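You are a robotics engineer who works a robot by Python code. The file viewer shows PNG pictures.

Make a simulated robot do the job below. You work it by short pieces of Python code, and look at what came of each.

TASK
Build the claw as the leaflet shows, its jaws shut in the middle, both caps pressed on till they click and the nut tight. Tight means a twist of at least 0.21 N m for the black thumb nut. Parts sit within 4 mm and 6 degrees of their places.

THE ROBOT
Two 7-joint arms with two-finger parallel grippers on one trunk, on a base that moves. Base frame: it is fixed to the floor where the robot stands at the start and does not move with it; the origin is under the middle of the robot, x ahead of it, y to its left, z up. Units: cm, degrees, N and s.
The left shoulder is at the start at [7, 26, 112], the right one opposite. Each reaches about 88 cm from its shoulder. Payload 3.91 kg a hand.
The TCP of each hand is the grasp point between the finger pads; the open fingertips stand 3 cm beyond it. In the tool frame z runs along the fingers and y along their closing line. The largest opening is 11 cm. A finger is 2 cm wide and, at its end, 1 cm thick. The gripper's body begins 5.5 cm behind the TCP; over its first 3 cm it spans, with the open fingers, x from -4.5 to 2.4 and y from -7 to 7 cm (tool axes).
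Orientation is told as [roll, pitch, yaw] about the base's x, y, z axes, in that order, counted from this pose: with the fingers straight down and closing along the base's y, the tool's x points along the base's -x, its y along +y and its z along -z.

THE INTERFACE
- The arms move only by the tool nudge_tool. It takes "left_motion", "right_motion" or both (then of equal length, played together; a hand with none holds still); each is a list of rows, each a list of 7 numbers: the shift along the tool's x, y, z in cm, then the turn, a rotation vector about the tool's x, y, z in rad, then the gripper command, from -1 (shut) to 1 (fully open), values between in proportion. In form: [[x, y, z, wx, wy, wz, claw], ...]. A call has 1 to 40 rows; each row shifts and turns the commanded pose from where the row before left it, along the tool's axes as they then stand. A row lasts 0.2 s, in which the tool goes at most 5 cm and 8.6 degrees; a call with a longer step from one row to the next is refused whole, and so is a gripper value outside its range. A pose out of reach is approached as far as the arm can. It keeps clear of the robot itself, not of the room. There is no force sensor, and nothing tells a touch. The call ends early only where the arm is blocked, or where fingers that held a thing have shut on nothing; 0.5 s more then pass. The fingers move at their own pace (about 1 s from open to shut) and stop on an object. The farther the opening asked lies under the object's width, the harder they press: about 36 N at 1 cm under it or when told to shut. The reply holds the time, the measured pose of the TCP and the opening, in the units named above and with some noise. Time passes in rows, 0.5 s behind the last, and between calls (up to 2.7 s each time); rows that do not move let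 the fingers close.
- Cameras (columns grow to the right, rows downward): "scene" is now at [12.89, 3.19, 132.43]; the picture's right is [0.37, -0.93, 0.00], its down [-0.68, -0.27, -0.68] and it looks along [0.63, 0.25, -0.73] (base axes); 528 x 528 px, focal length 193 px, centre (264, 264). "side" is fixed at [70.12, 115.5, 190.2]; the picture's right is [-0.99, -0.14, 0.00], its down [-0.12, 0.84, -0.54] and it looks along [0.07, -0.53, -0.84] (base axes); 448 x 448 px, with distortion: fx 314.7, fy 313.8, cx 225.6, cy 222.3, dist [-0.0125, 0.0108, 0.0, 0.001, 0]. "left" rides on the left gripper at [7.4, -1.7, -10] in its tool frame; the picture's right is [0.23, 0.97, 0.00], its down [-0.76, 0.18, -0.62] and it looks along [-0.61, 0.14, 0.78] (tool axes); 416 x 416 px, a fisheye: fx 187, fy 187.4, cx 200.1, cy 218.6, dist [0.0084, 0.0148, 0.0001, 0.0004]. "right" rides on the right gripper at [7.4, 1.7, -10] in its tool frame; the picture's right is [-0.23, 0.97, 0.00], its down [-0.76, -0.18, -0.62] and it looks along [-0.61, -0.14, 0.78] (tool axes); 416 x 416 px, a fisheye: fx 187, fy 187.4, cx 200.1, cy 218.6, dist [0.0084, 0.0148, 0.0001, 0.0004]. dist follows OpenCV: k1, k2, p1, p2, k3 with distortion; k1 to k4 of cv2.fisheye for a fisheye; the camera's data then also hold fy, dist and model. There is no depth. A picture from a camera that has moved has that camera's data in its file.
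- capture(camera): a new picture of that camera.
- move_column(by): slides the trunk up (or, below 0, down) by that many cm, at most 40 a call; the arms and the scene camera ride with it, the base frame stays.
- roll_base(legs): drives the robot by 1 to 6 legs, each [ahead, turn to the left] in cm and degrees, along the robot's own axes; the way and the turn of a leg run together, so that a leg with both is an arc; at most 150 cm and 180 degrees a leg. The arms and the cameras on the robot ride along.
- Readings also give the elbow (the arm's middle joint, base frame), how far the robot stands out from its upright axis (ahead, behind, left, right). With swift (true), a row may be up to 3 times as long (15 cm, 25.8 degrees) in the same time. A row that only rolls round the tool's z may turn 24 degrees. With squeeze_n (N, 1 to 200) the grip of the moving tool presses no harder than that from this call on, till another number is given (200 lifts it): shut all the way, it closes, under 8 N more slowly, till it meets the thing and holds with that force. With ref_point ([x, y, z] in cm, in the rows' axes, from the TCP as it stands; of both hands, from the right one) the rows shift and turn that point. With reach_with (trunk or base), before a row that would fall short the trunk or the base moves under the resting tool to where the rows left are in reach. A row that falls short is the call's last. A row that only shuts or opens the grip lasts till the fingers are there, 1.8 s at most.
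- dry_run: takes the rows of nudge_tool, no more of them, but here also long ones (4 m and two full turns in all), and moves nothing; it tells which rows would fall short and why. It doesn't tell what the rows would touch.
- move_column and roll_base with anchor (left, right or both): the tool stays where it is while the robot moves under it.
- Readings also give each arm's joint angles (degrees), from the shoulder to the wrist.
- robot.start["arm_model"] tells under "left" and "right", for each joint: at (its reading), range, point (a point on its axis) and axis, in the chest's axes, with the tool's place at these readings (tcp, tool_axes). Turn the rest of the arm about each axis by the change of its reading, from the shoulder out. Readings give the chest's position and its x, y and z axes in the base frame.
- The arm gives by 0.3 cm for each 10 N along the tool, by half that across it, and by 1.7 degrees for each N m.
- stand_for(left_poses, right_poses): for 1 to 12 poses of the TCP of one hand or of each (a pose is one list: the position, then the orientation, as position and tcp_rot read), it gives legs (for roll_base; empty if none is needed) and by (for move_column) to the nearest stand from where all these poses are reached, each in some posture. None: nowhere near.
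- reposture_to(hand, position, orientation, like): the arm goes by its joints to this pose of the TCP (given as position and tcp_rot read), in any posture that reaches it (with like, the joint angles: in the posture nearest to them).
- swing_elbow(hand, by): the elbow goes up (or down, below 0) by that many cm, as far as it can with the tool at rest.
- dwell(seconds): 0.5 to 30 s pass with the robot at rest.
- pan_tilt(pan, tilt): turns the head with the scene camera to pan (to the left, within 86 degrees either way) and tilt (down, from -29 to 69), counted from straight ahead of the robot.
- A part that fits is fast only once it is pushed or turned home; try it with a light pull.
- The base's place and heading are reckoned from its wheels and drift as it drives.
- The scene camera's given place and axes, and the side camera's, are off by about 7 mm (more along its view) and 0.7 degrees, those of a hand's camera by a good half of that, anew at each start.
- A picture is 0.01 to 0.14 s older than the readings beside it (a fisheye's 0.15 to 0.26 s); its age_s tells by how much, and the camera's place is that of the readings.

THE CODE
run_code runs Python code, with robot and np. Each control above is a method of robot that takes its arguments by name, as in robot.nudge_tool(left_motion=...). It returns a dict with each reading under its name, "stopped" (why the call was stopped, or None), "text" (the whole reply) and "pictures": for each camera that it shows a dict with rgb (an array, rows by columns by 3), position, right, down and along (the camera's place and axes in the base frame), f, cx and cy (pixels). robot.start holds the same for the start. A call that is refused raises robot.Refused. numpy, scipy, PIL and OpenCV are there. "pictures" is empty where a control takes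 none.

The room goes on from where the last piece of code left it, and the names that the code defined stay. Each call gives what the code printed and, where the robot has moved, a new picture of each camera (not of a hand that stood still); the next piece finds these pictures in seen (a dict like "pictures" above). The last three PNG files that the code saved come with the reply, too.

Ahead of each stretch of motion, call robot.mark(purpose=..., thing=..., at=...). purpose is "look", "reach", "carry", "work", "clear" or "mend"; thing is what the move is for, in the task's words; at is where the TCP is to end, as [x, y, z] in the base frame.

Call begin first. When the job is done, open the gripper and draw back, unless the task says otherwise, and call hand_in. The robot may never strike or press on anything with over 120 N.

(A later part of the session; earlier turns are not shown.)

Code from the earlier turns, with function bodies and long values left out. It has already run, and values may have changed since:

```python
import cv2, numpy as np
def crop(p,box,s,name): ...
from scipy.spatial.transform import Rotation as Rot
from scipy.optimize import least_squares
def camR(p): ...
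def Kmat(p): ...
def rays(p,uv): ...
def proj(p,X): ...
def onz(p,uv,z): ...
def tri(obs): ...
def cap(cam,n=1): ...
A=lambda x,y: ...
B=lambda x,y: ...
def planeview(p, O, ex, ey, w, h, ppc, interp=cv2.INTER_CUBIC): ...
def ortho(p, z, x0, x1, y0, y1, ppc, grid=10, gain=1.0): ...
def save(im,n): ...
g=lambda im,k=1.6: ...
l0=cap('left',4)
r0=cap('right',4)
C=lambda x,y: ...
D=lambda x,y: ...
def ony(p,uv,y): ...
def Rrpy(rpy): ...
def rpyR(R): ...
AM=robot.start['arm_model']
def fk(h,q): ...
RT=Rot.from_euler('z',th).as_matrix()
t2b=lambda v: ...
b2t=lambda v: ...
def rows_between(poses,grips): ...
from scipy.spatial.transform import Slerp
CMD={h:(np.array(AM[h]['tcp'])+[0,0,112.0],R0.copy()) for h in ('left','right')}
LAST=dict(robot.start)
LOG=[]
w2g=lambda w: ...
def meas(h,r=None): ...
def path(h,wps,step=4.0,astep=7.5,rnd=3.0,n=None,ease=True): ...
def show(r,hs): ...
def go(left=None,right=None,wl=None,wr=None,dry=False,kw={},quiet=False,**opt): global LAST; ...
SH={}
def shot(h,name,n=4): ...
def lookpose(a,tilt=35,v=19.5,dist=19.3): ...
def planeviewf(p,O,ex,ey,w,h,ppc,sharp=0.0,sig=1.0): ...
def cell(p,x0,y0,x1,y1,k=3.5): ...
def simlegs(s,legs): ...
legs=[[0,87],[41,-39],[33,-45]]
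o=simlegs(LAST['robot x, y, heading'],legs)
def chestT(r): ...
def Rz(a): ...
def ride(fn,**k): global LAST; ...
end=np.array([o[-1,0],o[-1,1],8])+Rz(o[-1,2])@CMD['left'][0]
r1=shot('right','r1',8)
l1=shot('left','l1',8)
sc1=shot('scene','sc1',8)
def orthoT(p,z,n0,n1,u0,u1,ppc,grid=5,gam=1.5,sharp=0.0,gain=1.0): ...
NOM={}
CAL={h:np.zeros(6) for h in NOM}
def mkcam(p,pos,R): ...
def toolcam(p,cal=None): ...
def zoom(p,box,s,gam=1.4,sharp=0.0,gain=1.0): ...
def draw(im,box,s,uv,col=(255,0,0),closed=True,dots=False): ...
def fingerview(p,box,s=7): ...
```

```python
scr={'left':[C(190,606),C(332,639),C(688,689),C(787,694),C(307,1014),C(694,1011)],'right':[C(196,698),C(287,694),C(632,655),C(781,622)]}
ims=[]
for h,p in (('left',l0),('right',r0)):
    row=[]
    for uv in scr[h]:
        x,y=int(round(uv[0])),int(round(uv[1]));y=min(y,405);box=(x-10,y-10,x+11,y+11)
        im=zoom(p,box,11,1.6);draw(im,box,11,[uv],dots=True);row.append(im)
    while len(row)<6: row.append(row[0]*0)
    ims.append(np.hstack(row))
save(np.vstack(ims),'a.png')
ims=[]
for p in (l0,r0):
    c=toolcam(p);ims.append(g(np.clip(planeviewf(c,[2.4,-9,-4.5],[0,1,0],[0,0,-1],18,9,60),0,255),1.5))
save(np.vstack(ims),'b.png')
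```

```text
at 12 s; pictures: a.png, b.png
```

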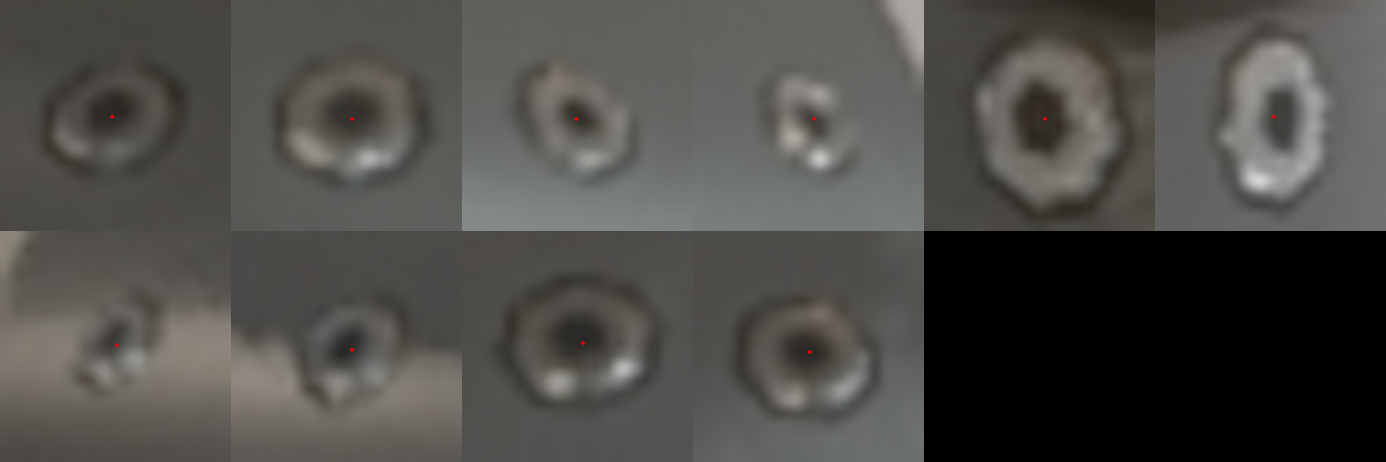

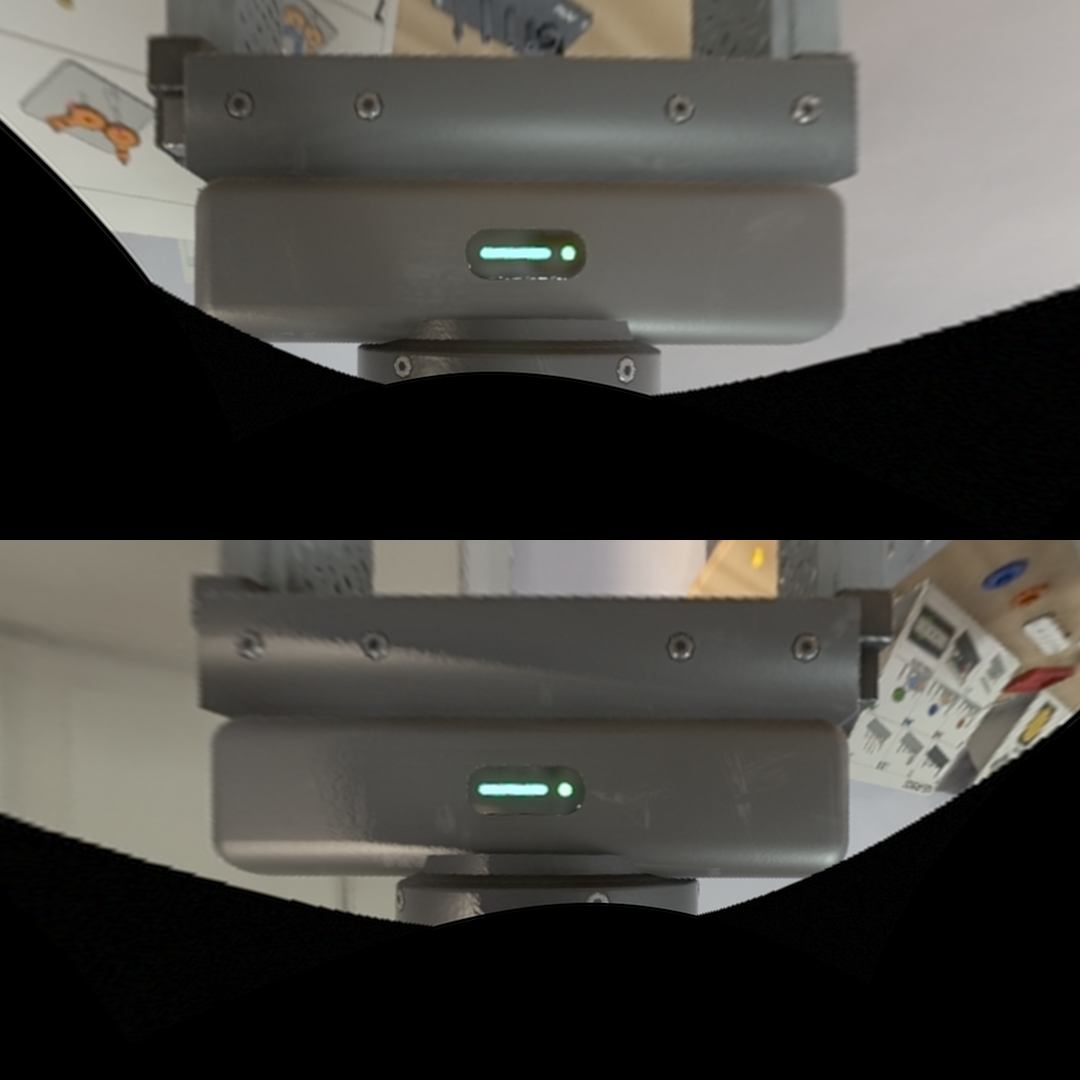

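```python
Z=lambda box,s,x,y,off=0:(box[0]+(x-off+.5)/s-.5,box[1]+(y+.5)/s-.5)
scrobs={'left':np.array(scr['left'][:4])+np.array([[2,-3],[1,-2],[0,0],[-1,0]])/11,'right':np.array(scr['right'])+np.array([[1,-4],[-1,-2],[-1,-1],[-1,0]])/11}
fobs=[('left',11,-1,1,Z((60,150),7,492,103)),('left',11,-1,-1,Z((60,150),7,482,248)),('left',11,1,1,Z((240,150),7,812,303,630)),('left',11,1,-1,Z((240,150),7,749,430,630)),
('left',2.98,-1,1,Z((125,155),9,500,167)),('left',2.98,1,1,Z((125,155),9,860,245)),('left',2.98,1,-1,Z((125,155),9,797,418)),
('right',11,-1,1,Z((70,150),7,425,308)),('right',11,-1,-1,Z((70,150),7,483,427)),('right',11,1,1,Z((250,150),7,738,115,630)),('right',11,1,-1,Z((250,150),7,742,260,630))]
eobs=[('left',2.98,1,Z((125,155),9,840,860)),('left',11,1,Z((240,150),7,868,765,630)),('left',2.98,-1,Z((125,155),9,385,790)),('left',11,-1,Z((60,150),7,300,540)),
('right',11,-1,Z((70,150),7,352,770)),('right',11,1,Z((250,150),7,918,592,630))]
PH={'left':l0,'right':r0}
def tool_res(x):
    cal={'left':x[:6],'right':x[6:12]};ins,hw,tz,sx,sz,s1,s2=x[12:19]
    cs={h:toolcam(PH[h],cal[h]) for h in cal};res=[]
    for h in cal:
        res+=[cal[h][:3]/.25,cal[h][3:]/.3]
        res.append(((proj(cs[h],[[sx,-s2,sz],[sx,-s1,sz],[sx,s1,sz],[sx,s2,sz]])-scrobs[h])/.25).ravel())
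    for h,w,sg,sx_,uv in fobs: res.append((proj(cs[h],[sx_*hw,sg*(w/2+ins),tz])[0]-uv)/.5)
    for h,w,sg,uv in eobs:
        q=proj(cs[h],[[-hw,sg*(w/2+ins),z] for z in np.linspace(0,-4,9)]);i=np.argmin(np.linalg.norm((q[1:]+q[:-1])/2-uv,axis=1))
        d=q[i+1]-q[i];d/=np.linalg.norm(d);e=uv-q[i];res.append([(d[0]*e[1]-d[1]*e[0])/.4])
    res.append([ins/.2,(hw-1)/.1,(tz-3)/.1,(sx-2.4)/.3])
    return np.concatenate(res)
s=least_squares(tool_res,np.r_[np.zeros(12),.1,1,3,2.4,-6.2,2.6,4.7])
XT=s.x;print(s.x,'\n',np.sqrt(np.diag(np.linalg.inv(s.jac.T@s.jac))),'\n',s.fun)
CAL={'left':s.x[:6],'right':s.x[6:12]}
def handpose(p):
    if 'pose' in p: return p['pose']
    h=p['hand'];R2=camR(p)@NOM[h][1].T;R=Rot.from_matrix([R2,p['meas'][1]]).mean().as_matrix()
    return (p['meas'][0]+p['position']-R@NOM[h][0])/2,R
def W(p,pose=None,cal=None):
    if isinstance(p,str): p=SH[p]
    t,R=pose or handpose(p);c=toolcam(p,cal);return mkcam(p,t+R@c['position'],R@camR(c))
def fromO(p,z,n1,u1,ppc,x,y): return proj(p,t2b([n1-(y+.5)/ppc,u1-(x+.5)/ppc,z]))[0]
a=lambda x,y:fromO(r1,77,60,95,14,x,y);b=lambda x,y:fromO(l1,77,60,145,14,x,y)
for nm,pa,pb in [('gbBL',(345,379),(1022,388)),('shaft1',(184,501),(1001,446)),('shaft2',(128,503),(944,447)),('tray',(262,381),(962,370)),('ttBR',(66,378),(752,382))]:
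    X,e=tri([(W(r1),a(*pa)),(W(l1),b(*pb))]);print(nm,b2t(X),e)
```

```text
[-0.29  0.28  0.05  0.16  0.11 -0.41 -0.14  0.16  0.    0.17 -0.33 -0.16  0.06  0.94  2.99  2.31 -6.35  2.5   4.57] 
 [0.05 0.03 0.1  0.09 0.19 0.12 0.05 0.04 0.1  0.1  0.19 0.13 0.02 0.01 0.09 0.05 0.1  0.03 0.05] 
 [-1.15  1.11  0.19  0.53  0.37 -1.38 -0.83  0.06  0.44 -0.07  0.55 -0.59 -0.66  0.8  -0.55  0.64  0.    0.58 -1.09 -0.53 -0.51 -0.15  0.47  0.49
  0.09 -1.4  -0.43  1.03 -0.2  -0.45  0.83 -0.14 -0.97  0.17 -0.11 -0.89  0.5   0.1  -0.99 -0.33  0.07  0.28 -0.57  0.4   0.1   1.17 -0.02 -0.16
  0.79  0.12 -0.38  1.34 -1.54  2.67 -0.42  0.91  0.3  -0.64 -0.07 -0.29]
gbBL [33.37 71.11 76.37] [array([0. , 0.4]), array([-0.3, -0.5])]
shaft1 [25.12 78.11 81.4 ] [array([0. , 0.3]), array([-0.3, -0.5])]
shaft2 [24.97 81.68 81.49] [array([0. , 0.3]), array([-0.2, -0.4])]
tray [33.37 76.53 77.35] [array([0.1, 1.2]), array([-0.7, -1.6])]
ttBR [33.37 91.18 76.55] [array([0.1, 0.4]), array([-0.2, -0.7])]
at 12 s; pictures: none, as the robot has not moved
```

```python
RY=lambda yawT,tilt=0:Rrpy([0,tilt,yawT-26.7])
def mid(Ra,Rb,f): return Slerp([0,1],Rot.from_matrix([Ra,Rb]))(f).as_matrix()
Lw=[(t2b([13.5,120,96]),mid(CMD['left'][1],RY(-79.6),.85)),(t2b([13.3,121.5,87]),RY(-79.6))]
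Rw=[(t2b([17,70,110]),RY(150)),(t2b([15.2,73,96]),RY(177)),(t2b([15.2,73,88]),RY(177))]
print(go(Lw,Rw,wr=3,dry=True))
fl=lambda v:[round(float(x),2) for x in v]
robot.mark(purpose='reach',thing='orange gear arms',at=fl(Rw[-1][0]))
r=go(Lw,Rw,wr=3,rnd=8)
r2=shot('right','r2',8);l2=shot('left','l2',8)
save(np.hstack([orthoT(W(l2),76.9,6,20,119,135,45,1,sharp=.5),orthoT(W(r2),76.9,9,23,65,81,45,1,sharp=.5)]),'a.png')
```

```text
(23, 'right hand would fall short: row 9, 10, 11, 12, 13, 14, 15, 16, 17, 18, 19, 20, 21, 22, 23 (row 9: joint 2 at its end (1 is at the shoulder); short by 2.3 cm and 7.0 degrees; another posture of the arm reaches the last pose; with reach_with the robot looks for a place from which the rows are in reach)')
  * right hand out of reach, approached as far as the arm can row 9 (row 9: joint 2 at its end (1 is at the shoulder); short by 2.4 cm and 7.0 degrees)
  * left joints allow a turn about the tool's z of [260.0, -90.0]
  * right joints allow a turn about the tool's z of [20.0, -320.0]
left pos [93.35 91.37 98.09] rot [7.0, -20.7, -59.6] err [-1.62 -9.7  11.09] [-20.25  -9.69  47.39] w 2.98 q [-45.1, 127.5, 23.6, 112.1, -32.9, 10.8, 82.2] elbowT [-14.07 113.4  135.21]
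right pos [ 77.72  32.52 114.73] rot [0.2, -0.4, 57.8] err [  2.84 -24.37  26.73] [  0.38   0.33 -92.5 ] w 2.95 q [-47.9, 146.7, 90.6, 141.4, -74.1, 39.8, 149.3] elbowT [ 39.96  29.74 142.34]
t 15.0 chest [43.8, 49.58, 119.97] base [43.85, 49.62, 2.9]
at 15 s; pictures: scene, right, left, side, a.png
```

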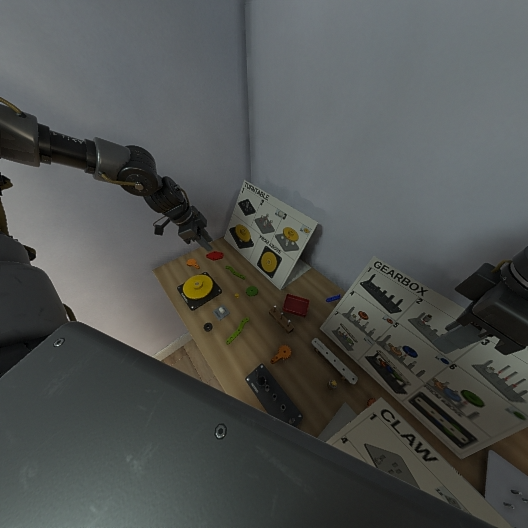

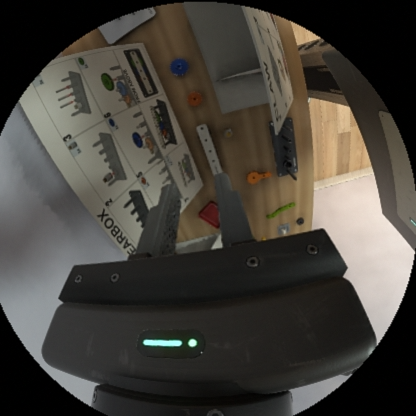

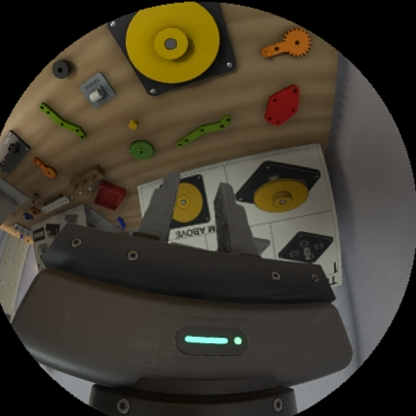

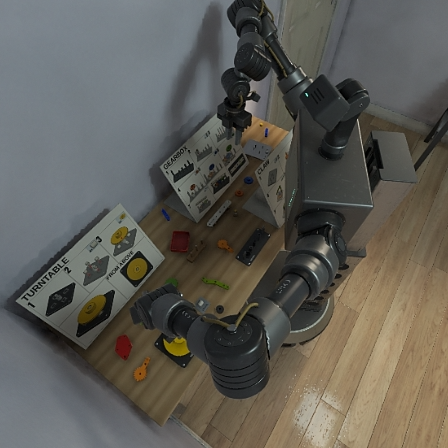

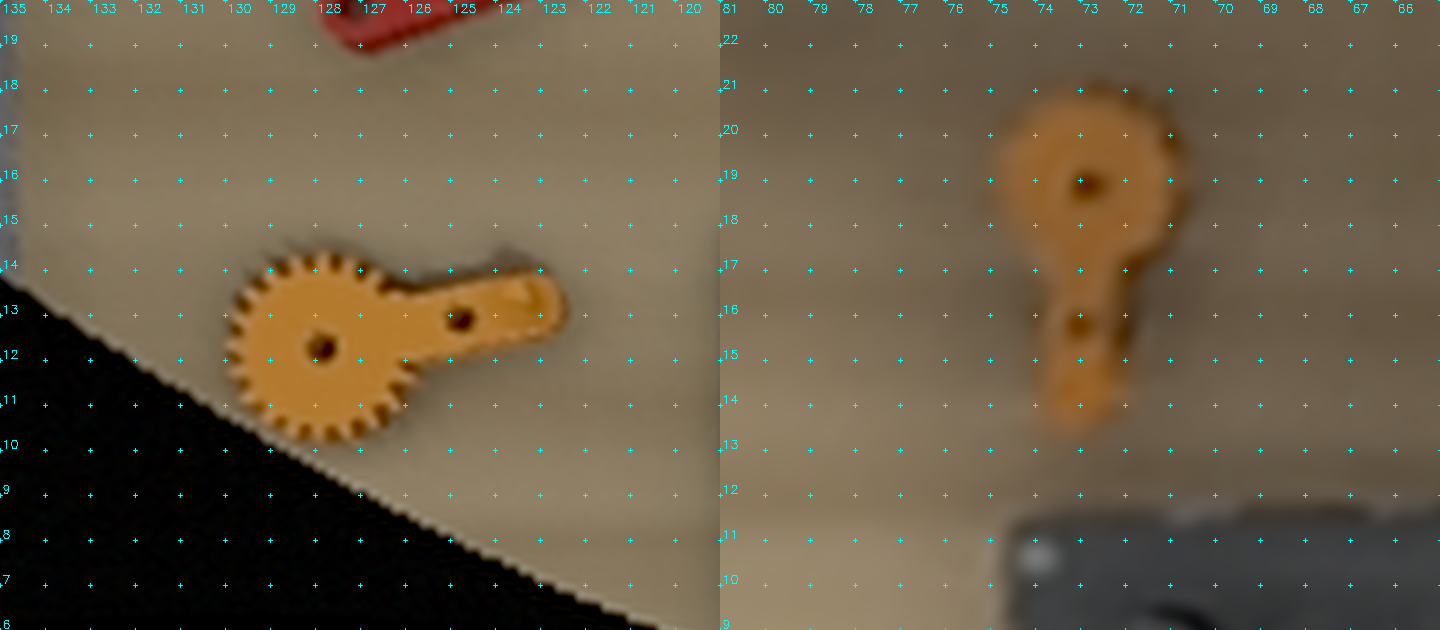

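```python
print(LAST['text'])
for h,p in (('left',l2),('right',r2)): CMD[h]=handpose(p);p['cmd']=CMD[h]
def rv(a,deg):
    t=np.radians(deg);K=np.array([[0,-a[2],a[1]],[a[2],0,-a[0]],[-a[1],a[0],0]]);return np.eye(3)+np.sin(t)*K+(1-np.cos(t))*K@K
Z0={}
for h in AM:
    m=AM[h];R=np.eye(3);ax=[]
    for i in range(7):
        a_=np.array(m['axis'][i]);a_/=np.linalg.norm(a_);ax.append(R@a_);R=R@rv(a_,-m['at'][i])
    tcp,Rt,pts=fk(h,np.zeros(7));Z0[h]=dict(ax=np.round(ax),S=pts[1],E=pts[3],W=pts[5],T=tcp,R=np.round(Rt));print(h,np.array(ax).tolist().__len__(),np.round(ax,2).tolist(),pts[[1,3,5]],tcp,Rt)
def euler3(M,axs):
    seq=''.join('XYZ'[np.argmax(np.abs(a))] for a in axs);sg=np.array([a.sum() for a in axs])
    e=Rot.from_matrix(M).as_euler(seq,degrees=True)
    e2=np.array([e[0]+180,(-e[1] if seq[0]==seq[2] else 180-e[1]),e[2]+180])
    return [((x*sg+180)%360-180) for x in (e,e2)]
def ik(h,p,R,chest,sw):
    c,a=chest;Q=Rz(a);p=Q.T@(p-c);R=Q.T@R;z=Z0[h];out=[]
    Wr=p-19*R[:,2];d=np.linalg.norm(Wr-z['S'])
    qs=np.linspace(14,175,60);ds=[np.linalg.norm(z['E']+rv(z['ax'][3],q)@(z['W']-z['E'])-z['S']) for q in qs]
    if d>max(ds): return []
    q4=np.interp(-d,-np.array(ds),qs);R4=rv(z['ax'][3],q4);w0=z['E']+R4@(z['W']-z['E'])-z['S'];e0=z['E']-z['S']
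    def fr(a,b):
        a=a/np.linalg.norm(a);b=b-a*(a@b);b/=np.linalg.norm(b);return np.c_[a,b,np.cross(a,b)]
    F0=fr(w0,e0);wd=(Wr-z['S'])/d;rg=np.array(AM[h]['range'])
    for s_ in np.atleast_1d(sw):
        F1=rv(wd,s_*(1 if h=='right' else -1))@fr(wd,np.array([0,0,1.]));Rs=F1@F0.T
        for qa in euler3(Rs,z['ax'][:3]):
            for qb in euler3((Rs@R4).T@R@z['R'].T,z['ax'][4:]):
                q=np.r_[qa,q4,qb];mg=np.minimum(q-rg[:,0],rg[:,1]-q)
                out.append((mg.min(),s_,q,b2t(c+Q@(z['S']+Rs@e0))))
    return out
def ikshow(h,p,R,chest,sw=range(-30,100,15)):
    for mg,s_,q,e in ik(h,p,R,chest,list(sw)):
        if mg>0: print('  sw',s_,'mg %.0f'%mg,np.round(q).astype(int),'elbT',np.round(e))
ch=chestT(LAST)
print('now');ikshow('right',*CMD['right'],ch)
for z_ in (113,80): print('or1',z_);ikshow('right',t2b([15,73,z_]),RY(177),ch)
for yw in (-15,35): print('plate',yw);ikshow('right',t2b([37,18,81]),RY(yw),ch)
print('left or2');ikshow('left',t2b([13,124,80]),RY(-80),ch)
for hd in (-45,-75):
  for yw in (-15,35): print('left plate',hd,yw);ikshow('left',t2b([37,18,81]),RY(yw),(ch[0],hd-26.7))
```

```text
clock: 15.0
left_position: [93.35, 91.37, 98.09]
left_tcp_rot: [7.0, -20.7, -59.6]
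left_grip_width: 2.98
left_joint angles: [-45.1, 127.5, 23.6, 112.1, -32.9, 10.8, 82.2]
left_elbow: [66.88, 106.13, 135.21]
right_position: [77.72, 32.52, 114.73]
right_tcp_rot: [0.2, -0.4, 57.8]
right_grip_width: 2.95
right_joint angles: [-47.9, 146.7, 90.6, 141.4, -74.1, 39.8, 149.3]
right_elbow: [77.56, 7.11, 142.34]
right hand out of reach, approached as far as the arm can: row 9 (row 9: joint 2 at its end (1 is at the shoulder); short by 2.4 cm and 7.0 degrees)
left joints allow a turn about the tool's z of: [260.0, -90.0]
right joints allow a turn about the tool's z of: [20.0, -320.0]
trunk travel left (down, up): [-71.0, 23.0]
robot x, y, heading: [43.85, 49.62, 2.9]
stands out: [56.0, 28.4, 63.7, 50.5]
chest position: [43.8, 49.58, 119.97]
chest axes: [[0.9987, 0.0511, -0.0004], [-0.0511, 0.9987, -0.0001], [0.0004, 0.0001, 1.0]]
head pan, tilt: [21.9, 47.3]
left 7 [[0.0, -1.0, 0.0], [1.0, 0.0, 0.0], [-0.0, -0.0, 1.0], [-0.0, -1.0, -0.0], [1.0, -0.0, 0.0], [0.0, -1.0, -0.0], [-0.0, -0.0, 1.0]] [[  6.99  26.01   0.01]
 [ 10.09  26.01 -37.83]
 [  7.    26.02 -68.79]] [  7.01  26.03 -87.79] [[-1. -0.  0.]
 [-0.  1.  0.]
 [-0.  0. -1.]]
right 7 [[0.0, -1.0, 0.0], [-1.0, 0.0, -0.0], [0.0, 0.0, -1.0], [-0.0, -1.0, -0.0], [-1.0, 0.0, -0.0], [-0.0, -1.0, -0.0], [0.0, 0.0, -1.0]] [[  6.99 -26.02   0.01]
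 [ 10.1  -26.02 -37.83]
 [  7.   -26.02 -68.8 ]] [  7.01 -26.01 -87.8 ] [[-1.  0.  0.]
 [ 0.  1.  0.]
 [-0.  0. -1.]]
now
  sw 30 mg 0 [ 164   22 -147  140  -32   34  136] elbT [ 26.  29. 154.]
  sw 45 mg 4 [ 155   31 -135  140  -48   32  134] elbT [ 32.  26. 149.]
  sw 60 mg 4 [ 143   39 -119  140  -63   31  133] elbT [ 38.  24. 144.]
  sw 60 mg 4 [-37 141  61 140 -63  31 133] elbT [ 38.  24. 144.]
  sw 75 mg 4 [ 127   43 -101  140  -79   29  132] elbT [ 42.  24. 137.]
  sw 75 mg 4 [-53 137  79 140 -79  29 132] elbT [ 42.  24. 137.]
or1 113
  sw 0 mg 4 [ 166  -18 -130  117    0   40   85] elbT [ 12.  51. 154.]
  sw 15 mg 12 [ 156  -11 -122  117  -19   39   78] elbT [ 19.  50. 153.]
  sw 30 mg 17 [ 146   -6 -114  117  -37   37   71] elbT [ 26.  50. 150.]
  sw 45 mg 21 [ 135   -2 -105  117  -53   32   66] elbT [ 31.  51. 146.]
  sw 60 mg 15 [124   0 -96 117 -69  27  62] elbT [ 36.  52. 141.]
  sw 75 mg 1 [112   1 -86 117 -83  21  61] elbT [ 39.  53. 134.]
or1 80
  sw 45 mg 2 [  99  -21 -137  109  -39   -7   66] elbT [ 32.  64. 123.]
  sw 60 mg 10 [  91  -13 -130  109  -52  -12   61] elbT [ 36.  61. 118.]
  sw 75 mg 16 [  82   -7 -121  109  -64  -18   57] elbT [ 38.  58. 113.]
  sw 90 mg 8 [  72   -2 -112  109  -76  -24   54] elbT [ 39.  54. 107.]
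plate -15
  sw -15 mg 2 [-63 137 -33 126  13 -16 170] elbT [ 45.  22. 130.]
  sw 0 mg 6 [-53 127 -31 126   0 -15 166] elbT [ 41.  16. 131.]
  sw 15 mg 11 [-41 117 -32 126 -13 -16 161] elbT [ 37.   9. 130.]
  sw 30 mg 9 [158  73 138 126 -26 -17 157] elbT [ 33.   4. 127.]
  sw 30 mg 15 [-22 107 -42 126 -26 -17 157] elbT [ 33.   4. 127.]
  sw 45 mg 18 [ 24 100 -77 126 -39 -20 153] elbT [ 28.   0. 124.]
  sw 60 mg 18 [  85  103 -128  126  -52  -23  149] elbT [ 23.  -2. 119.]
  sw 75 mg 2 [ 112  112 -145  126  -66  -27  147] elbT [ 18.  -3. 113.]
  sw 90 mg 5 [-54  58  31 126 -79 -31 145] elbT [ 14.  -2. 107.]
plate 35
  sw -30 mg 3 [109  33 144 126  26 -17 125] elbT [ 47.  29. 127.]
  sw -15 mg 3 [-63 137 -33 126  13 -16 120] elbT [ 45.  22. 130.]
  sw 0 mg 13 [-53 127 -31 126   0 -15 116] elbT [ 41.  16. 131.]
  sw 15 mg 18 [-41 117 -32 126 -13 -16 111] elbT [ 37.   9. 130.]
  sw 30 mg 9 [158  73 138 126 -26 -17 107] elbT [ 33.   4. 127.]
  sw 30 mg 18 [-22 107 -42 126 -26 -17 107] elbT [ 33.   4. 127.]
  sw 45 mg 18 [ 24 100 -77 126 -39 -20 103] elbT [ 28.   0. 124.]
  sw 60 mg 18 [  85  103 -128  126  -52  -23   99] elbT [ 23.  -2. 119.]
  sw 75 mg 2 [ 112  112 -145  126  -66  -27   97] elbT [ 18.  -3. 113.]
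  sw 90 mg 5 [-54  58  31 126 -79 -31  95] elbT [ 14.  -2. 107.]
left or2
  sw 45 mg 3 [  97   51 -144   77  -43   14   10] elbT [ -8. 116. 120.]
  sw 60 mg 24 [  86   57 -123   77  -54    6    3] elbT [-11. 116. 117.]
  sw 75 mg 20 [ 71  60 -98  77 -64  -4  -3] elbT [-14. 116. 113.]
  sw 90 mg 10 [ 54  59 -71  77 -74 -14  -7] elbT [-15. 115. 108.]
left plate -45 -15
  sw 45 mg 8 [  96    5 -139   80  -43   13 -162] elbT [ 42.  40. 121.]
  sw 60 mg 3 [  89   11 -126   80  -54    5 -169] elbT [ 44.  43. 118.]
left plate -45 35
  sw 45 mg 8 [  96    5 -139   80  -43   13 -112] elbT [ 42.  40. 121.]
  sw 60 mg 21 [  89   11 -126   80  -54    5 -119] elbT [ 44.  43. 118.]
  sw 75 mg 19 [  81   15 -112   80  -65   -4 -124] elbT [ 45.  45. 113.]
  sw 90 mg 9 [  73   17  -97   80  -75  -14 -128] elbT [ 45.  47. 109.]
left plate -75 -15
  sw 60 mg 14 [  93   55 -132  111  -52  -11 -158] elbT [ 52.  37. 119.]
  sw 75 mg 10 [  75   60 -107  111  -65  -17 -162] elbT [ 53.  41. 114.]
  sw 90 mg 7 [  53   60  -77  111  -77  -24 -164] elbT [ 52.  44. 108.]
left plate -75 35
  sw 60 mg 15 [  93   55 -132  111  -52  -11 -108] elbT [ 52.  37. 119.]
  sw 75 mg 19 [  75   60 -107  111  -65  -17 -112] elbT [ 53.  41. 114.]
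  sw 90 mg 7 [  53   60  -77  111  -77  -24 -114] elbT [ 52.  44. 108.]
at 15 s; pictures: none, as the robot has not moved
```

```python
def simrep(h,q1):
    q0=np.array(LAST[h+'_joint angles']);c,a=chestT(LAST);Q=Rz(a)
    for t in np.linspace(0,1,9):
        tcp,R,pts=fk(h,q0+(q1-q0)*t)
        print('  tip',np.round(b2t(c+Q@(tcp+3*R[:,2]))),'cam',np.round(b2t(c+Q@(tcp+R@[9,0,-11]))),'wrist',np.round(b2t(c+Q@pts[5])),'elb',np.round(b2t(c+Q@pts[3])))
def bestq(h,p,R,chest,sw):
    c=[x for x in ik(h,p,R,chest,sw) if x[2][1]<90];return max(c,key=lambda x:x[0]) if c else None
pr=(t2b([16,73,108]),RY(177));pl=(t2b([13.3,119,95]),RY(-79.6))
qr=bestq('right',*pr,ch,[55])[2];ql=bestq('left',*pl,ch,[62])[2];print(qr,ql)
simrep('right',qr);print();simrep('left',ql)
save(orthoT(W(l2),76.5,10,60,125,145,14,5),'a.png')
save(np.hstack([orthoT(W(r1),0,30,80,-50,-10,12,5),orthoT(W(r2),0,-45,5,110,150,12,5)]),'b.png')
save(orthoT(W(r2),76.5,-10,40,70,150,14,5),'c.png')
```

```text
[ 123.23   -1.38 -104.4   118.85  -60.43   21.92   64.39] [ 117.02   59.64 -139.51   97.41  -62.88    9.97   15.09]
  tip [ 29.  52. 112.] cam [ 28.  43. 126.] wrist [ 29.  52. 134.] elb [ 40.  30. 142.]
  tip [ 37.  45. 115.] cam [ 32.  34. 127.] wrist [ 35.  41. 137.] elb [ 34.  15. 142.]
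  tip [ 40.  39. 115.] cam [ 35.  27. 124.] wrist [ 39.  30. 135.] elb [ 30.   5. 134.]
  tip [ 41.  40. 111.] cam [ 37.  25. 117.] wrist [ 42.  26. 128.] elb [ 30.   2. 122.]
  tip [ 40.  49. 109.] cam [ 40.  32. 110.] wrist [ 45.  31. 122.] elb [ 36.   7. 113.]
  tip [ 34.  60. 110.] cam [ 41.  45. 109.] wrist [ 44.  44. 120.] elb [ 43.  18. 110.]
  tip [ 25.  69. 110.] cam [ 37.  58. 111.] wrist [ 38.  57. 123.] elb [ 47.  32. 116.]
  tip [ 19.  72. 106.] cam [ 33.  66. 113.] wrist [ 29.  67. 125.] elb [ 45.  44. 128.]
  tip [ 23.  71. 101.] cam [ 32.  71. 115.] wrist [ 23.  71. 123.] elb [ 36.  53. 140.]

  tip [ 17. 112.  95.] cam [  5. 118. 105.] wrist [  9. 114. 116.] elb [-14. 113. 135.]
  tip [  8. 121.  97.] cam [ -5. 124. 108.] wrist [ -0. 120. 118.] elb [-23. 112. 135.]
  tip [ -0. 125.  95.] cam [-13. 126. 105.] wrist [ -8. 123. 116.] elb [-30. 112. 132.]
  tip [ -4. 123.  90.] cam [-17. 126. 100.] wrist [-12. 123. 110.] elb [-34. 111. 126.]
  tip [ -3. 120.  85.] cam [-16. 125.  94.] wrist [-11. 122. 105.] elb [-34. 112. 121.]
  tip [  1. 116.  81.] cam [-10. 124.  90.] wrist [ -7. 120. 101.] elb [-30. 114. 117.]
  tip [  5. 113.  80.] cam [ -4. 124.  90.] wrist [ -1. 119. 101.] elb [-24. 116. 117.]
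  tip [  7. 115.  82.] cam [  2. 126.  94.] wrist [  4. 119. 104.] elb [-18. 116. 120.]
  tip [  6. 120.  88.] cam [  5. 129. 102.] wrist [  6. 120. 110.] elb [-15. 116. 127.]
at 15 s; pictures: a.png, b.png, c.png
```

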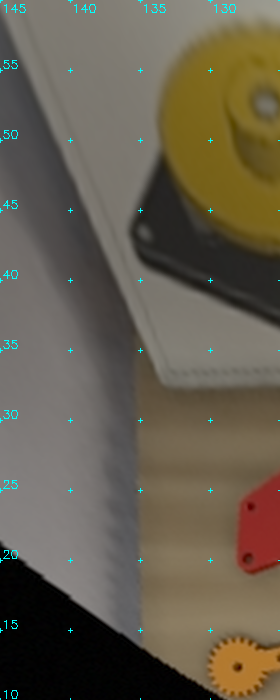

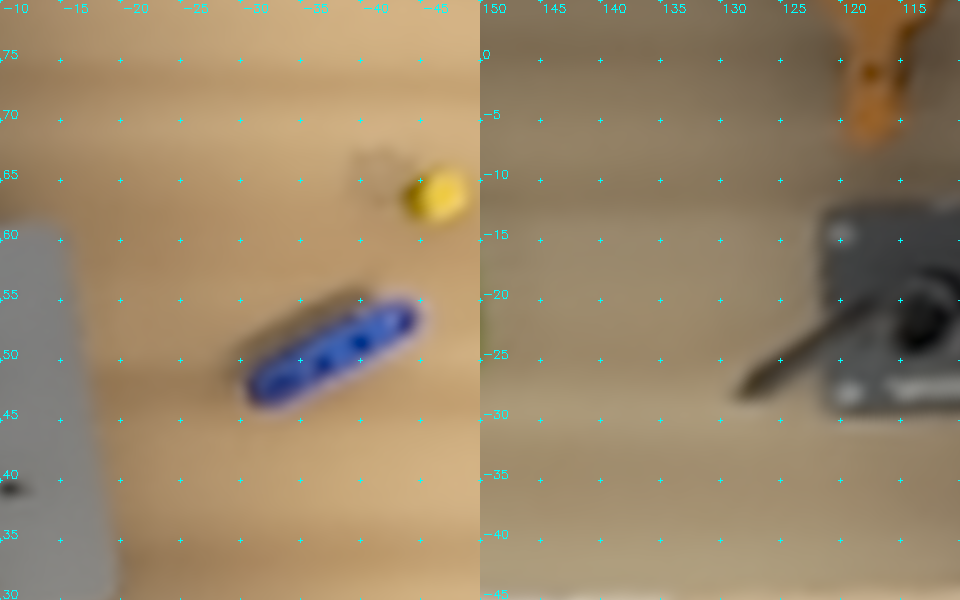

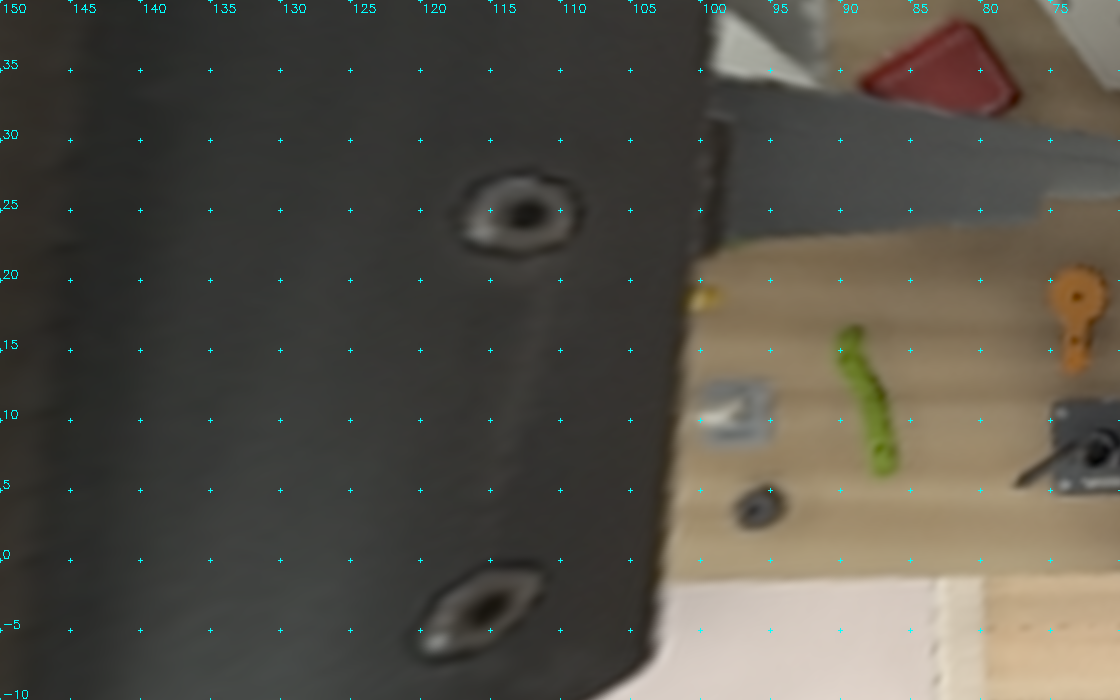

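```python
for h in AM:
    _,_,pts=fk(h,np.zeros(7));Z0[h]['pts']=pts
def fk(h,q):
    z=Z0[h];R=np.eye(3);t=np.zeros(3);pts=[]
    for i in range(7):
        p=z['pts'][i];pts.append(R@p+t);Ri=rv(z['ax'][i],q[i]);t=t+R@(p-Ri@p);R=R@Ri
    return R@z['T']+t,R@z['R'],np.array(pts)
def swivel(h,pts):
    wd=pts[5]-pts[1];wd/=np.linalg.norm(wd);up=np.array([0,0,1.])-wd*wd[2];up/=np.linalg.norm(up);e=pts[3]-pts[1]
    return np.degrees(np.arctan2(np.cross(wd,up)@e,up@e))*(1 if h=='right' else -1)
ik0=ik
def ik(h,p,R,chest,sw):
    c,a=chest;Q=Rz(a);pl_=Q.T@(p-c);Rl=Q.T@R;out=[];rg=np.array(AM[h]['range'])
    for mg,s_,q,e in ik0(h,p,R,chest,sw):
        if abs(q[5])>100: continue
        def f(q):
            t,Rq,pts=fk(h,q);return np.r_[t-pl_,30*Rot.from_matrix(Rq@Rl.T).as_rotvec(),.3*(swivel(h,pts)-s_)]
        s=least_squares(f,q,method='lm',max_nfev=200)
        if s.cost>.01: continue
        q=(s.x+180)%360-180;out.append((np.minimum(q-rg[:,0],rg[:,1]-q).min(),s_,q,b2t(c+Q@fk(h,q)[2][3])))
    return out
for h in AM: print(h,'swivel now',swivel(h,fk(h,LAST[h+'_joint angles'])[2]),'start',swivel(h,fk(h,AM[h]['at'])[2]))
for z_ in (110,80): print('or1',z_);ikshow('right',t2b([15,73,z_]),RY(177),ch)
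print('left or2');ikshow('left',t2b([13,124,80]),RY(-80),ch)
print('left red');ikshow('left',t2b([23,125,80]),RY(-25),ch)
print('blue2');ikshow('right',t2b([47,76,80]),RY(157),ch)
for hd in (-30,-45,-60):
  for yw in (35,): print('left plate',hd,yw);ikshow('left',t2b([37,20,80]),RY(yw),(ch[0],hd-26.7))
for hd in (-30,-10):
  for yw in (-15,): print('right plate',hd,yw);ikshow('right',t2b([37,16,80]),RY(yw),(ch[0],hd-26.7))
save(np.hstack([orthoT(W(r1),0,30,80,-110,-70,12,5),orthoT(W(r2),0,-100,-50,110,150,12,5)]),'b.png')
```

```text
left swivel now 46.61766946366839 start 44.96719239801294
right swivel now 64.91251817043015 start 52.86621420430367
or1 110
  sw 0 mg 2 [ 163  -21 -130  118    0   35   85] elbT [ 12.  53. 152.]
  sw 15 mg 9 [ 153  -14 -118  118  -21   35   81] elbT [ 19.  52. 151.]
  sw 30 mg 13 [ 141  -10 -106  117  -42   33   77] elbT [ 26.  53. 148.]
  sw 45 mg 15 [130  -8 -93 116 -62  30  74] elbT [ 30.  55. 143.]
  sw 60 mg 3 [118  -9 -81 115 -81  27  71] elbT [ 33.  57. 138.]
or1 80
  sw 45 mg 1 [  96  -22 -127  107  -51   -6   68] elbT [ 31.  65. 121.]
  sw 60 mg 6 [  86  -17 -116  106  -67  -10   64] elbT [ 34.  63. 116.]
  sw 75 mg 2 [  76  -13 -105  104  -82  -16   60] elbT [ 34.  61. 110.]
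left or2
  sw -30 mg 8 [ 96  12 139  73  42  19  70] elbT [ 11. 105. 122.]
  sw 30 mg 0 [  99   44 -147   73  -42   19   15] elbT [ -3. 114. 122.]
  sw 45 mg 25 [  89   49 -122   69  -59   11    4] elbT [ -6. 115. 118.]
  sw 60 mg 12 [ 77  51 -96  64 -72   0  -6] elbT [ -7. 115. 114.]
  sw 75 mg 1 [ 66  50 -71  59 -83 -13 -14] elbT [ -8. 114. 110.]
left red
  sw 45 mg 7 [ 70  27 -28   9 -72 -52  -2] elbT [  5. 109. 111.]
  sw 60 mg 10 [ 68  27 -23  12 -72 -57  -2] elbT [  4. 109. 110.]
  sw 75 mg 12 [ 66  27 -17  15 -72 -62  -3] elbT [  4. 109. 109.]
  sw 90 mg 13 [ 64  27 -11  18 -71 -68  -5] elbT [  3. 109. 108.]
blue2
  sw 30 mg 9 [  93   -5 -138   62  -47   23   38] elbT [ 40.  57. 120.]
  sw 45 mg 20 [  86   -1 -118   56  -64   12   24] elbT [ 41.  55. 116.]
  sw 60 mg 8 [ 79   0 -99  49 -76  -3  12] elbT [ 40.  54. 112.]
left plate -30 35
  sw 30 mg 4 [  90  -19 -134   54  -52   24 -123] elbT [ 33.  41. 118.]
  sw 45 mg 6 [  82  -17 -113   44  -70    9 -141] elbT [ 33.  42. 114.]
  sw 60 mg 3 [  75  -17  -89   34  -81  -12 -155] elbT [ 32.  42. 111.]
left plate -45 35
  sw 30 mg 5 [  98   -1 -142   81  -39   15 -105] elbT [ 39.  37. 123.]
  sw 45 mg 22 [  91    5 -125   78  -56    8 -115] elbT [ 41.  40. 119.]
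  sw 60 mg 14 [  84    8 -108   74  -70   -1 -123] elbT [ 42.  41. 115.]
  sw 75 mg 2 [  76   10  -91   70  -82  -12 -130] elbT [ 42.  42. 110.]
left plate -60 35
  sw 45 mg 17 [  95   25 -130   97  -52    0 -105] elbT [ 47.  36. 121.]
  sw 60 mg 17 [  85   30 -111   95  -67   -6 -111] elbT [ 48.  38. 116.]
  sw 75 mg 3 [  74   32  -91   93  -81  -14 -115] elbT [ 48.  40. 111.]
right plate -30 -15
  sw 30 mg 7 [  96   -3 -140   72  -42   20  156] elbT [ 18.  11. 121.]
  sw 45 mg 25 [  89    2 -122   68  -59   11  144] elbT [ 17.   9. 118.]
  sw 60 mg 11 [  82    4 -105   63  -73    0  134] elbT [ 16.   8. 114.]
  sw 75 mg 1 [ 75   5 -87  58 -83 -14 127] elbT [ 15.   8. 110.]
right plate -10 -15
  sw 45 mg 13 [  95   30 -130   96  -52    1  159] elbT [ 24.   3. 121.]
  sw 60 mg 17 [  85   35 -110   94  -67   -6  153] elbT [ 22.   1. 116.]
  sw 75 mg 3 [ 73  37 -89  91 -81 -14 148] elbT [ 20.   1. 111.]
at 15 s; pictures: b.png
```

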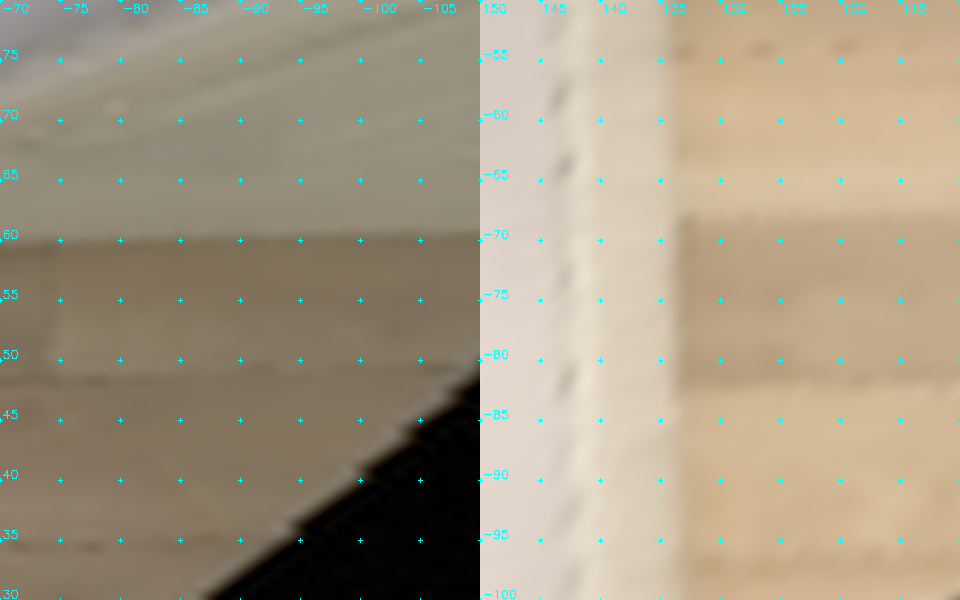

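```python
pr=(t2b([16,73,108]),RY(177))
qr=bestq('right',*pr,ch,[45])[2];print(qr);simrep('right',qr)
for tp,sw in (([13.3,119,97],40),([13.3,119,97],30),([13.3,119,97],55)):
    pl=(t2b(tp),RY(-79.6));ql=bestq('left',*pl,ch,[sw])[2];print(ql);simrep('left',ql)
# turntable knob height
X,e=tri([(W(l2),(171,44)),(sc1,fromO(sc1,77,60,145,11,315,569))]);print(b2t(X),e)
X,e=tri([(W(r1),a(243,778)),(W(r2),fromO(W(r2),76.5,40,150,14,1018,486))]);print('post',b2t(X),e)
```

```text
[127.73  -8.1  -96.19 117.04 -61.17  27.51  72.87]
  tip [ 29.  52. 112.] cam [ 28.  43. 126.] wrist [ 29.  52. 134.] elb [ 40.  30. 142.]
  tip [ 37.  45. 116.] cam [ 32.  34. 128.] wrist [ 35.  41. 137.] elb [ 34.  15. 142.]
  tip [ 40.  40. 116.] cam [ 34.  27. 125.] wrist [ 38.  30. 136.] elb [ 30.   4. 134.]
  tip [ 41.  41. 114.] cam [ 37.  26. 118.] wrist [ 42.  25. 129.] elb [ 31.   2. 121.]
  tip [ 39.  50. 113.] cam [ 40.  33. 113.] wrist [ 45.  31. 124.] elb [ 37.   8. 112.]
  tip [ 33.  61. 116.] cam [ 40.  46. 113.] wrist [ 44.  45. 124.] elb [ 44.  21. 110.]
  tip [ 22.  70. 117.] cam [ 35.  59. 117.] wrist [ 37.  59. 128.] elb [ 48.  35. 118.]
  tip [ 14.  73. 112.] cam [ 28.  68. 119.] wrist [ 25.  68. 130.] elb [ 43.  47. 131.]
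  tip [ 16.  73. 105.] cam [ 25.  73. 119.] wrist [ 16.  73. 127.] elb [ 31.  55. 142.]
[ 125.27   45.71 -148.39   93.79  -57.11   21.76   22.79]
  tip [ 17. 112.  95.] cam [  5. 118. 105.] wrist [  9. 114. 116.] elb [-14. 113. 135.]
  tip [  8. 121.  97.] cam [ -6. 124. 107.] wrist [ -1. 120. 117.] elb [-24. 113. 135.]
  tip [  0. 123.  94.] cam [-13. 125. 103.] wrist [ -9. 123. 114.] elb [-31. 112. 130.]
  tip [ -1. 120.  88.] cam [-15. 124.  96.] wrist [-11. 123. 107.] elb [-34. 112. 123.]
  tip [  3. 115.  83.] cam [-10. 122.  90.] wrist [ -7. 121. 101.] elb [-31. 113. 117.]
  tip [  9. 110.  81.] cam [ -3. 120.  87.] wrist [ -0. 119.  99.] elb [-25. 115. 115.]
  tip [ 13. 108.  82.] cam [  5. 120.  89.] wrist [  7. 117. 101.] elb [-17. 116. 117.]
  tip [ 14. 111.  85.] cam [ 10. 123.  96.] wrist [ 12. 117. 106.] elb [-11. 116. 124.]
  tip [ 13. 119.  94.] cam [ 12. 128. 108.] wrist [ 13. 119. 116.] elb [ -8. 113. 134.]
[ 129.71   39.69 -161.88   95.49  -44.04   25.56   27.98]
  tip [ 17. 112.  95.] cam [  5. 118. 105.] wrist [  9. 114. 116.] elb [-14. 113. 135.]
  tip [  7. 121.  96.] cam [ -6. 124. 106.] wrist [ -2. 120. 117.] elb [-25. 113. 134.]
  tip [  1. 122.  92.] cam [-13. 124. 101.] wrist [ -9. 123. 112.] elb [-32. 112. 129.]
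  tip [  1. 118.  86.] cam [-14. 122.  93.] wrist [-11. 122. 104.] elb [-33. 112. 121.]
  tip [  6. 111.  81.] cam [ -8. 119.  87.] wrist [ -6. 119.  98.] elb [-30. 114. 115.]
  tip [ 11. 105.  80.] cam [ -0. 116.  85.] wrist [  2. 116.  96.] elb [-22. 115. 114.]
  tip [ 15. 103.  81.] cam [  7. 117.  87.] wrist [  9. 115.  99.] elb [-14. 116. 117.]
  tip [ 15. 108.  84.] cam [ 11. 121.  94.] wrist [ 13. 116. 105.] elb [ -8. 115. 126.]
  tip [ 13. 119.  94.] cam [ 12. 128. 108.] wrist [ 13. 119. 116.] elb [ -6. 111. 137.]
[ 114.36   52.47 -124.95   90.71  -74.63   14.36   16.46]
  tip [ 17. 112.  95.] cam [  5. 118. 105.] wrist [  9. 114. 116.] elb [-14. 113. 135.]
  tip [  8. 122.  98.] cam [ -5. 124. 108.] wrist [ -0. 120. 118.] elb [-23. 113. 135.]
  tip [  0. 125.  96.] cam [-13. 127. 105.] wrist [ -8. 123. 116.] elb [-30. 112. 131.]
  tip [ -2. 124.  91.] cam [-16. 127. 100.] wrist [-11. 124. 111.] elb [-33. 112. 125.]
  tip [ -0. 120.  86.] cam [-13. 125.  94.] wrist [ -9. 123. 105.] elb [-32. 113. 119.]
  tip [  5. 116.  83.] cam [ -7. 124.  91.] wrist [ -3. 122. 103.] elb [-27. 115. 116.]
  tip [ 10. 113.  83.] cam [  1. 124.  93.] wrist [  4. 120. 103.] elb [-21. 116. 116.]
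  tip [ 13. 114.  87.] cam [  8. 125.  98.] wrist [ 10. 119. 108.] elb [-14. 116. 121.]
  tip [ 13. 119.  94.] cam [ 12. 128. 108.] wrist [ 13. 119. 116.] elb [-10. 115. 129.]
[  8.01 112.16  81.85] [array([-1.2, -3.3]), array([ 1. , -0.6])]
post [ 7.62 73.37 82.28] [array([-0.1,  0.5]), array([ 0.5, -0.3])]
at 15 s; pictures: none, as the robot has not moved
```

```python
def repost(h,p,R,q):
    global LAST
    r=robot.reposture_to(hand=h,position=[float(x) for x in p],orientation=[float(x) for x in rpyR(R)],like=[float(x) for x in q]);LAST=r
    CMD[h]=(np.array(p),R);show(r,[h]);return r
def godry(left=None,right=None,**k):
    k2={a:b for a,b in k.items() if a not in('kw','quiet')}
    n,t=go(left,right,dry=True,**k2)
    if t!='every row is in reach': raise RuntimeError(t)
    r=go(left,right,**k)
    if r['stopped'] or any('out of reach' in x for x in r): raise RuntimeError('move ended early: '+r['text'])
    return r
robot.mark(purpose='reach',thing='orange gear arm',at=fl(pr[0]))
r=repost('right',*pr,qr)
q0=np.array(LAST['left_joint angles']);c_,a_=chestT(LAST)
for tp in ([13,119,102],[13,119,106],[13,119,110],[8,119,100],[8,119,105],[3,119,100]):
  for sw in (50,60):
    b_=bestq('left',t2b(tp),RY(-79.6),ch,[sw])
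    T=np.array([b2t(c_+Rz(a_)@fk('left',q0+(b_[2]-q0)*t)[0]) for t in np.linspace(0,1,21)])
    print(tp,sw,'mg %.0f'%b_[0],np.round(b_[2]),T.min(0),T.max(0))
```

```text
Traceback (most recent call last):
  File "code19", line 14, in <module>
    r=repost('right',*pr,qr)
  File "code19", line 4, in repost
    r=robot.reposture_to(hand=h,position=[float(x) for x in p],orientation=[float(x) for x in rpyR(R)],like=[float(x) for x in q]);LAST=r
Refused: it found no way there; nothing moved
at 15 s; pictures: scene, side
```

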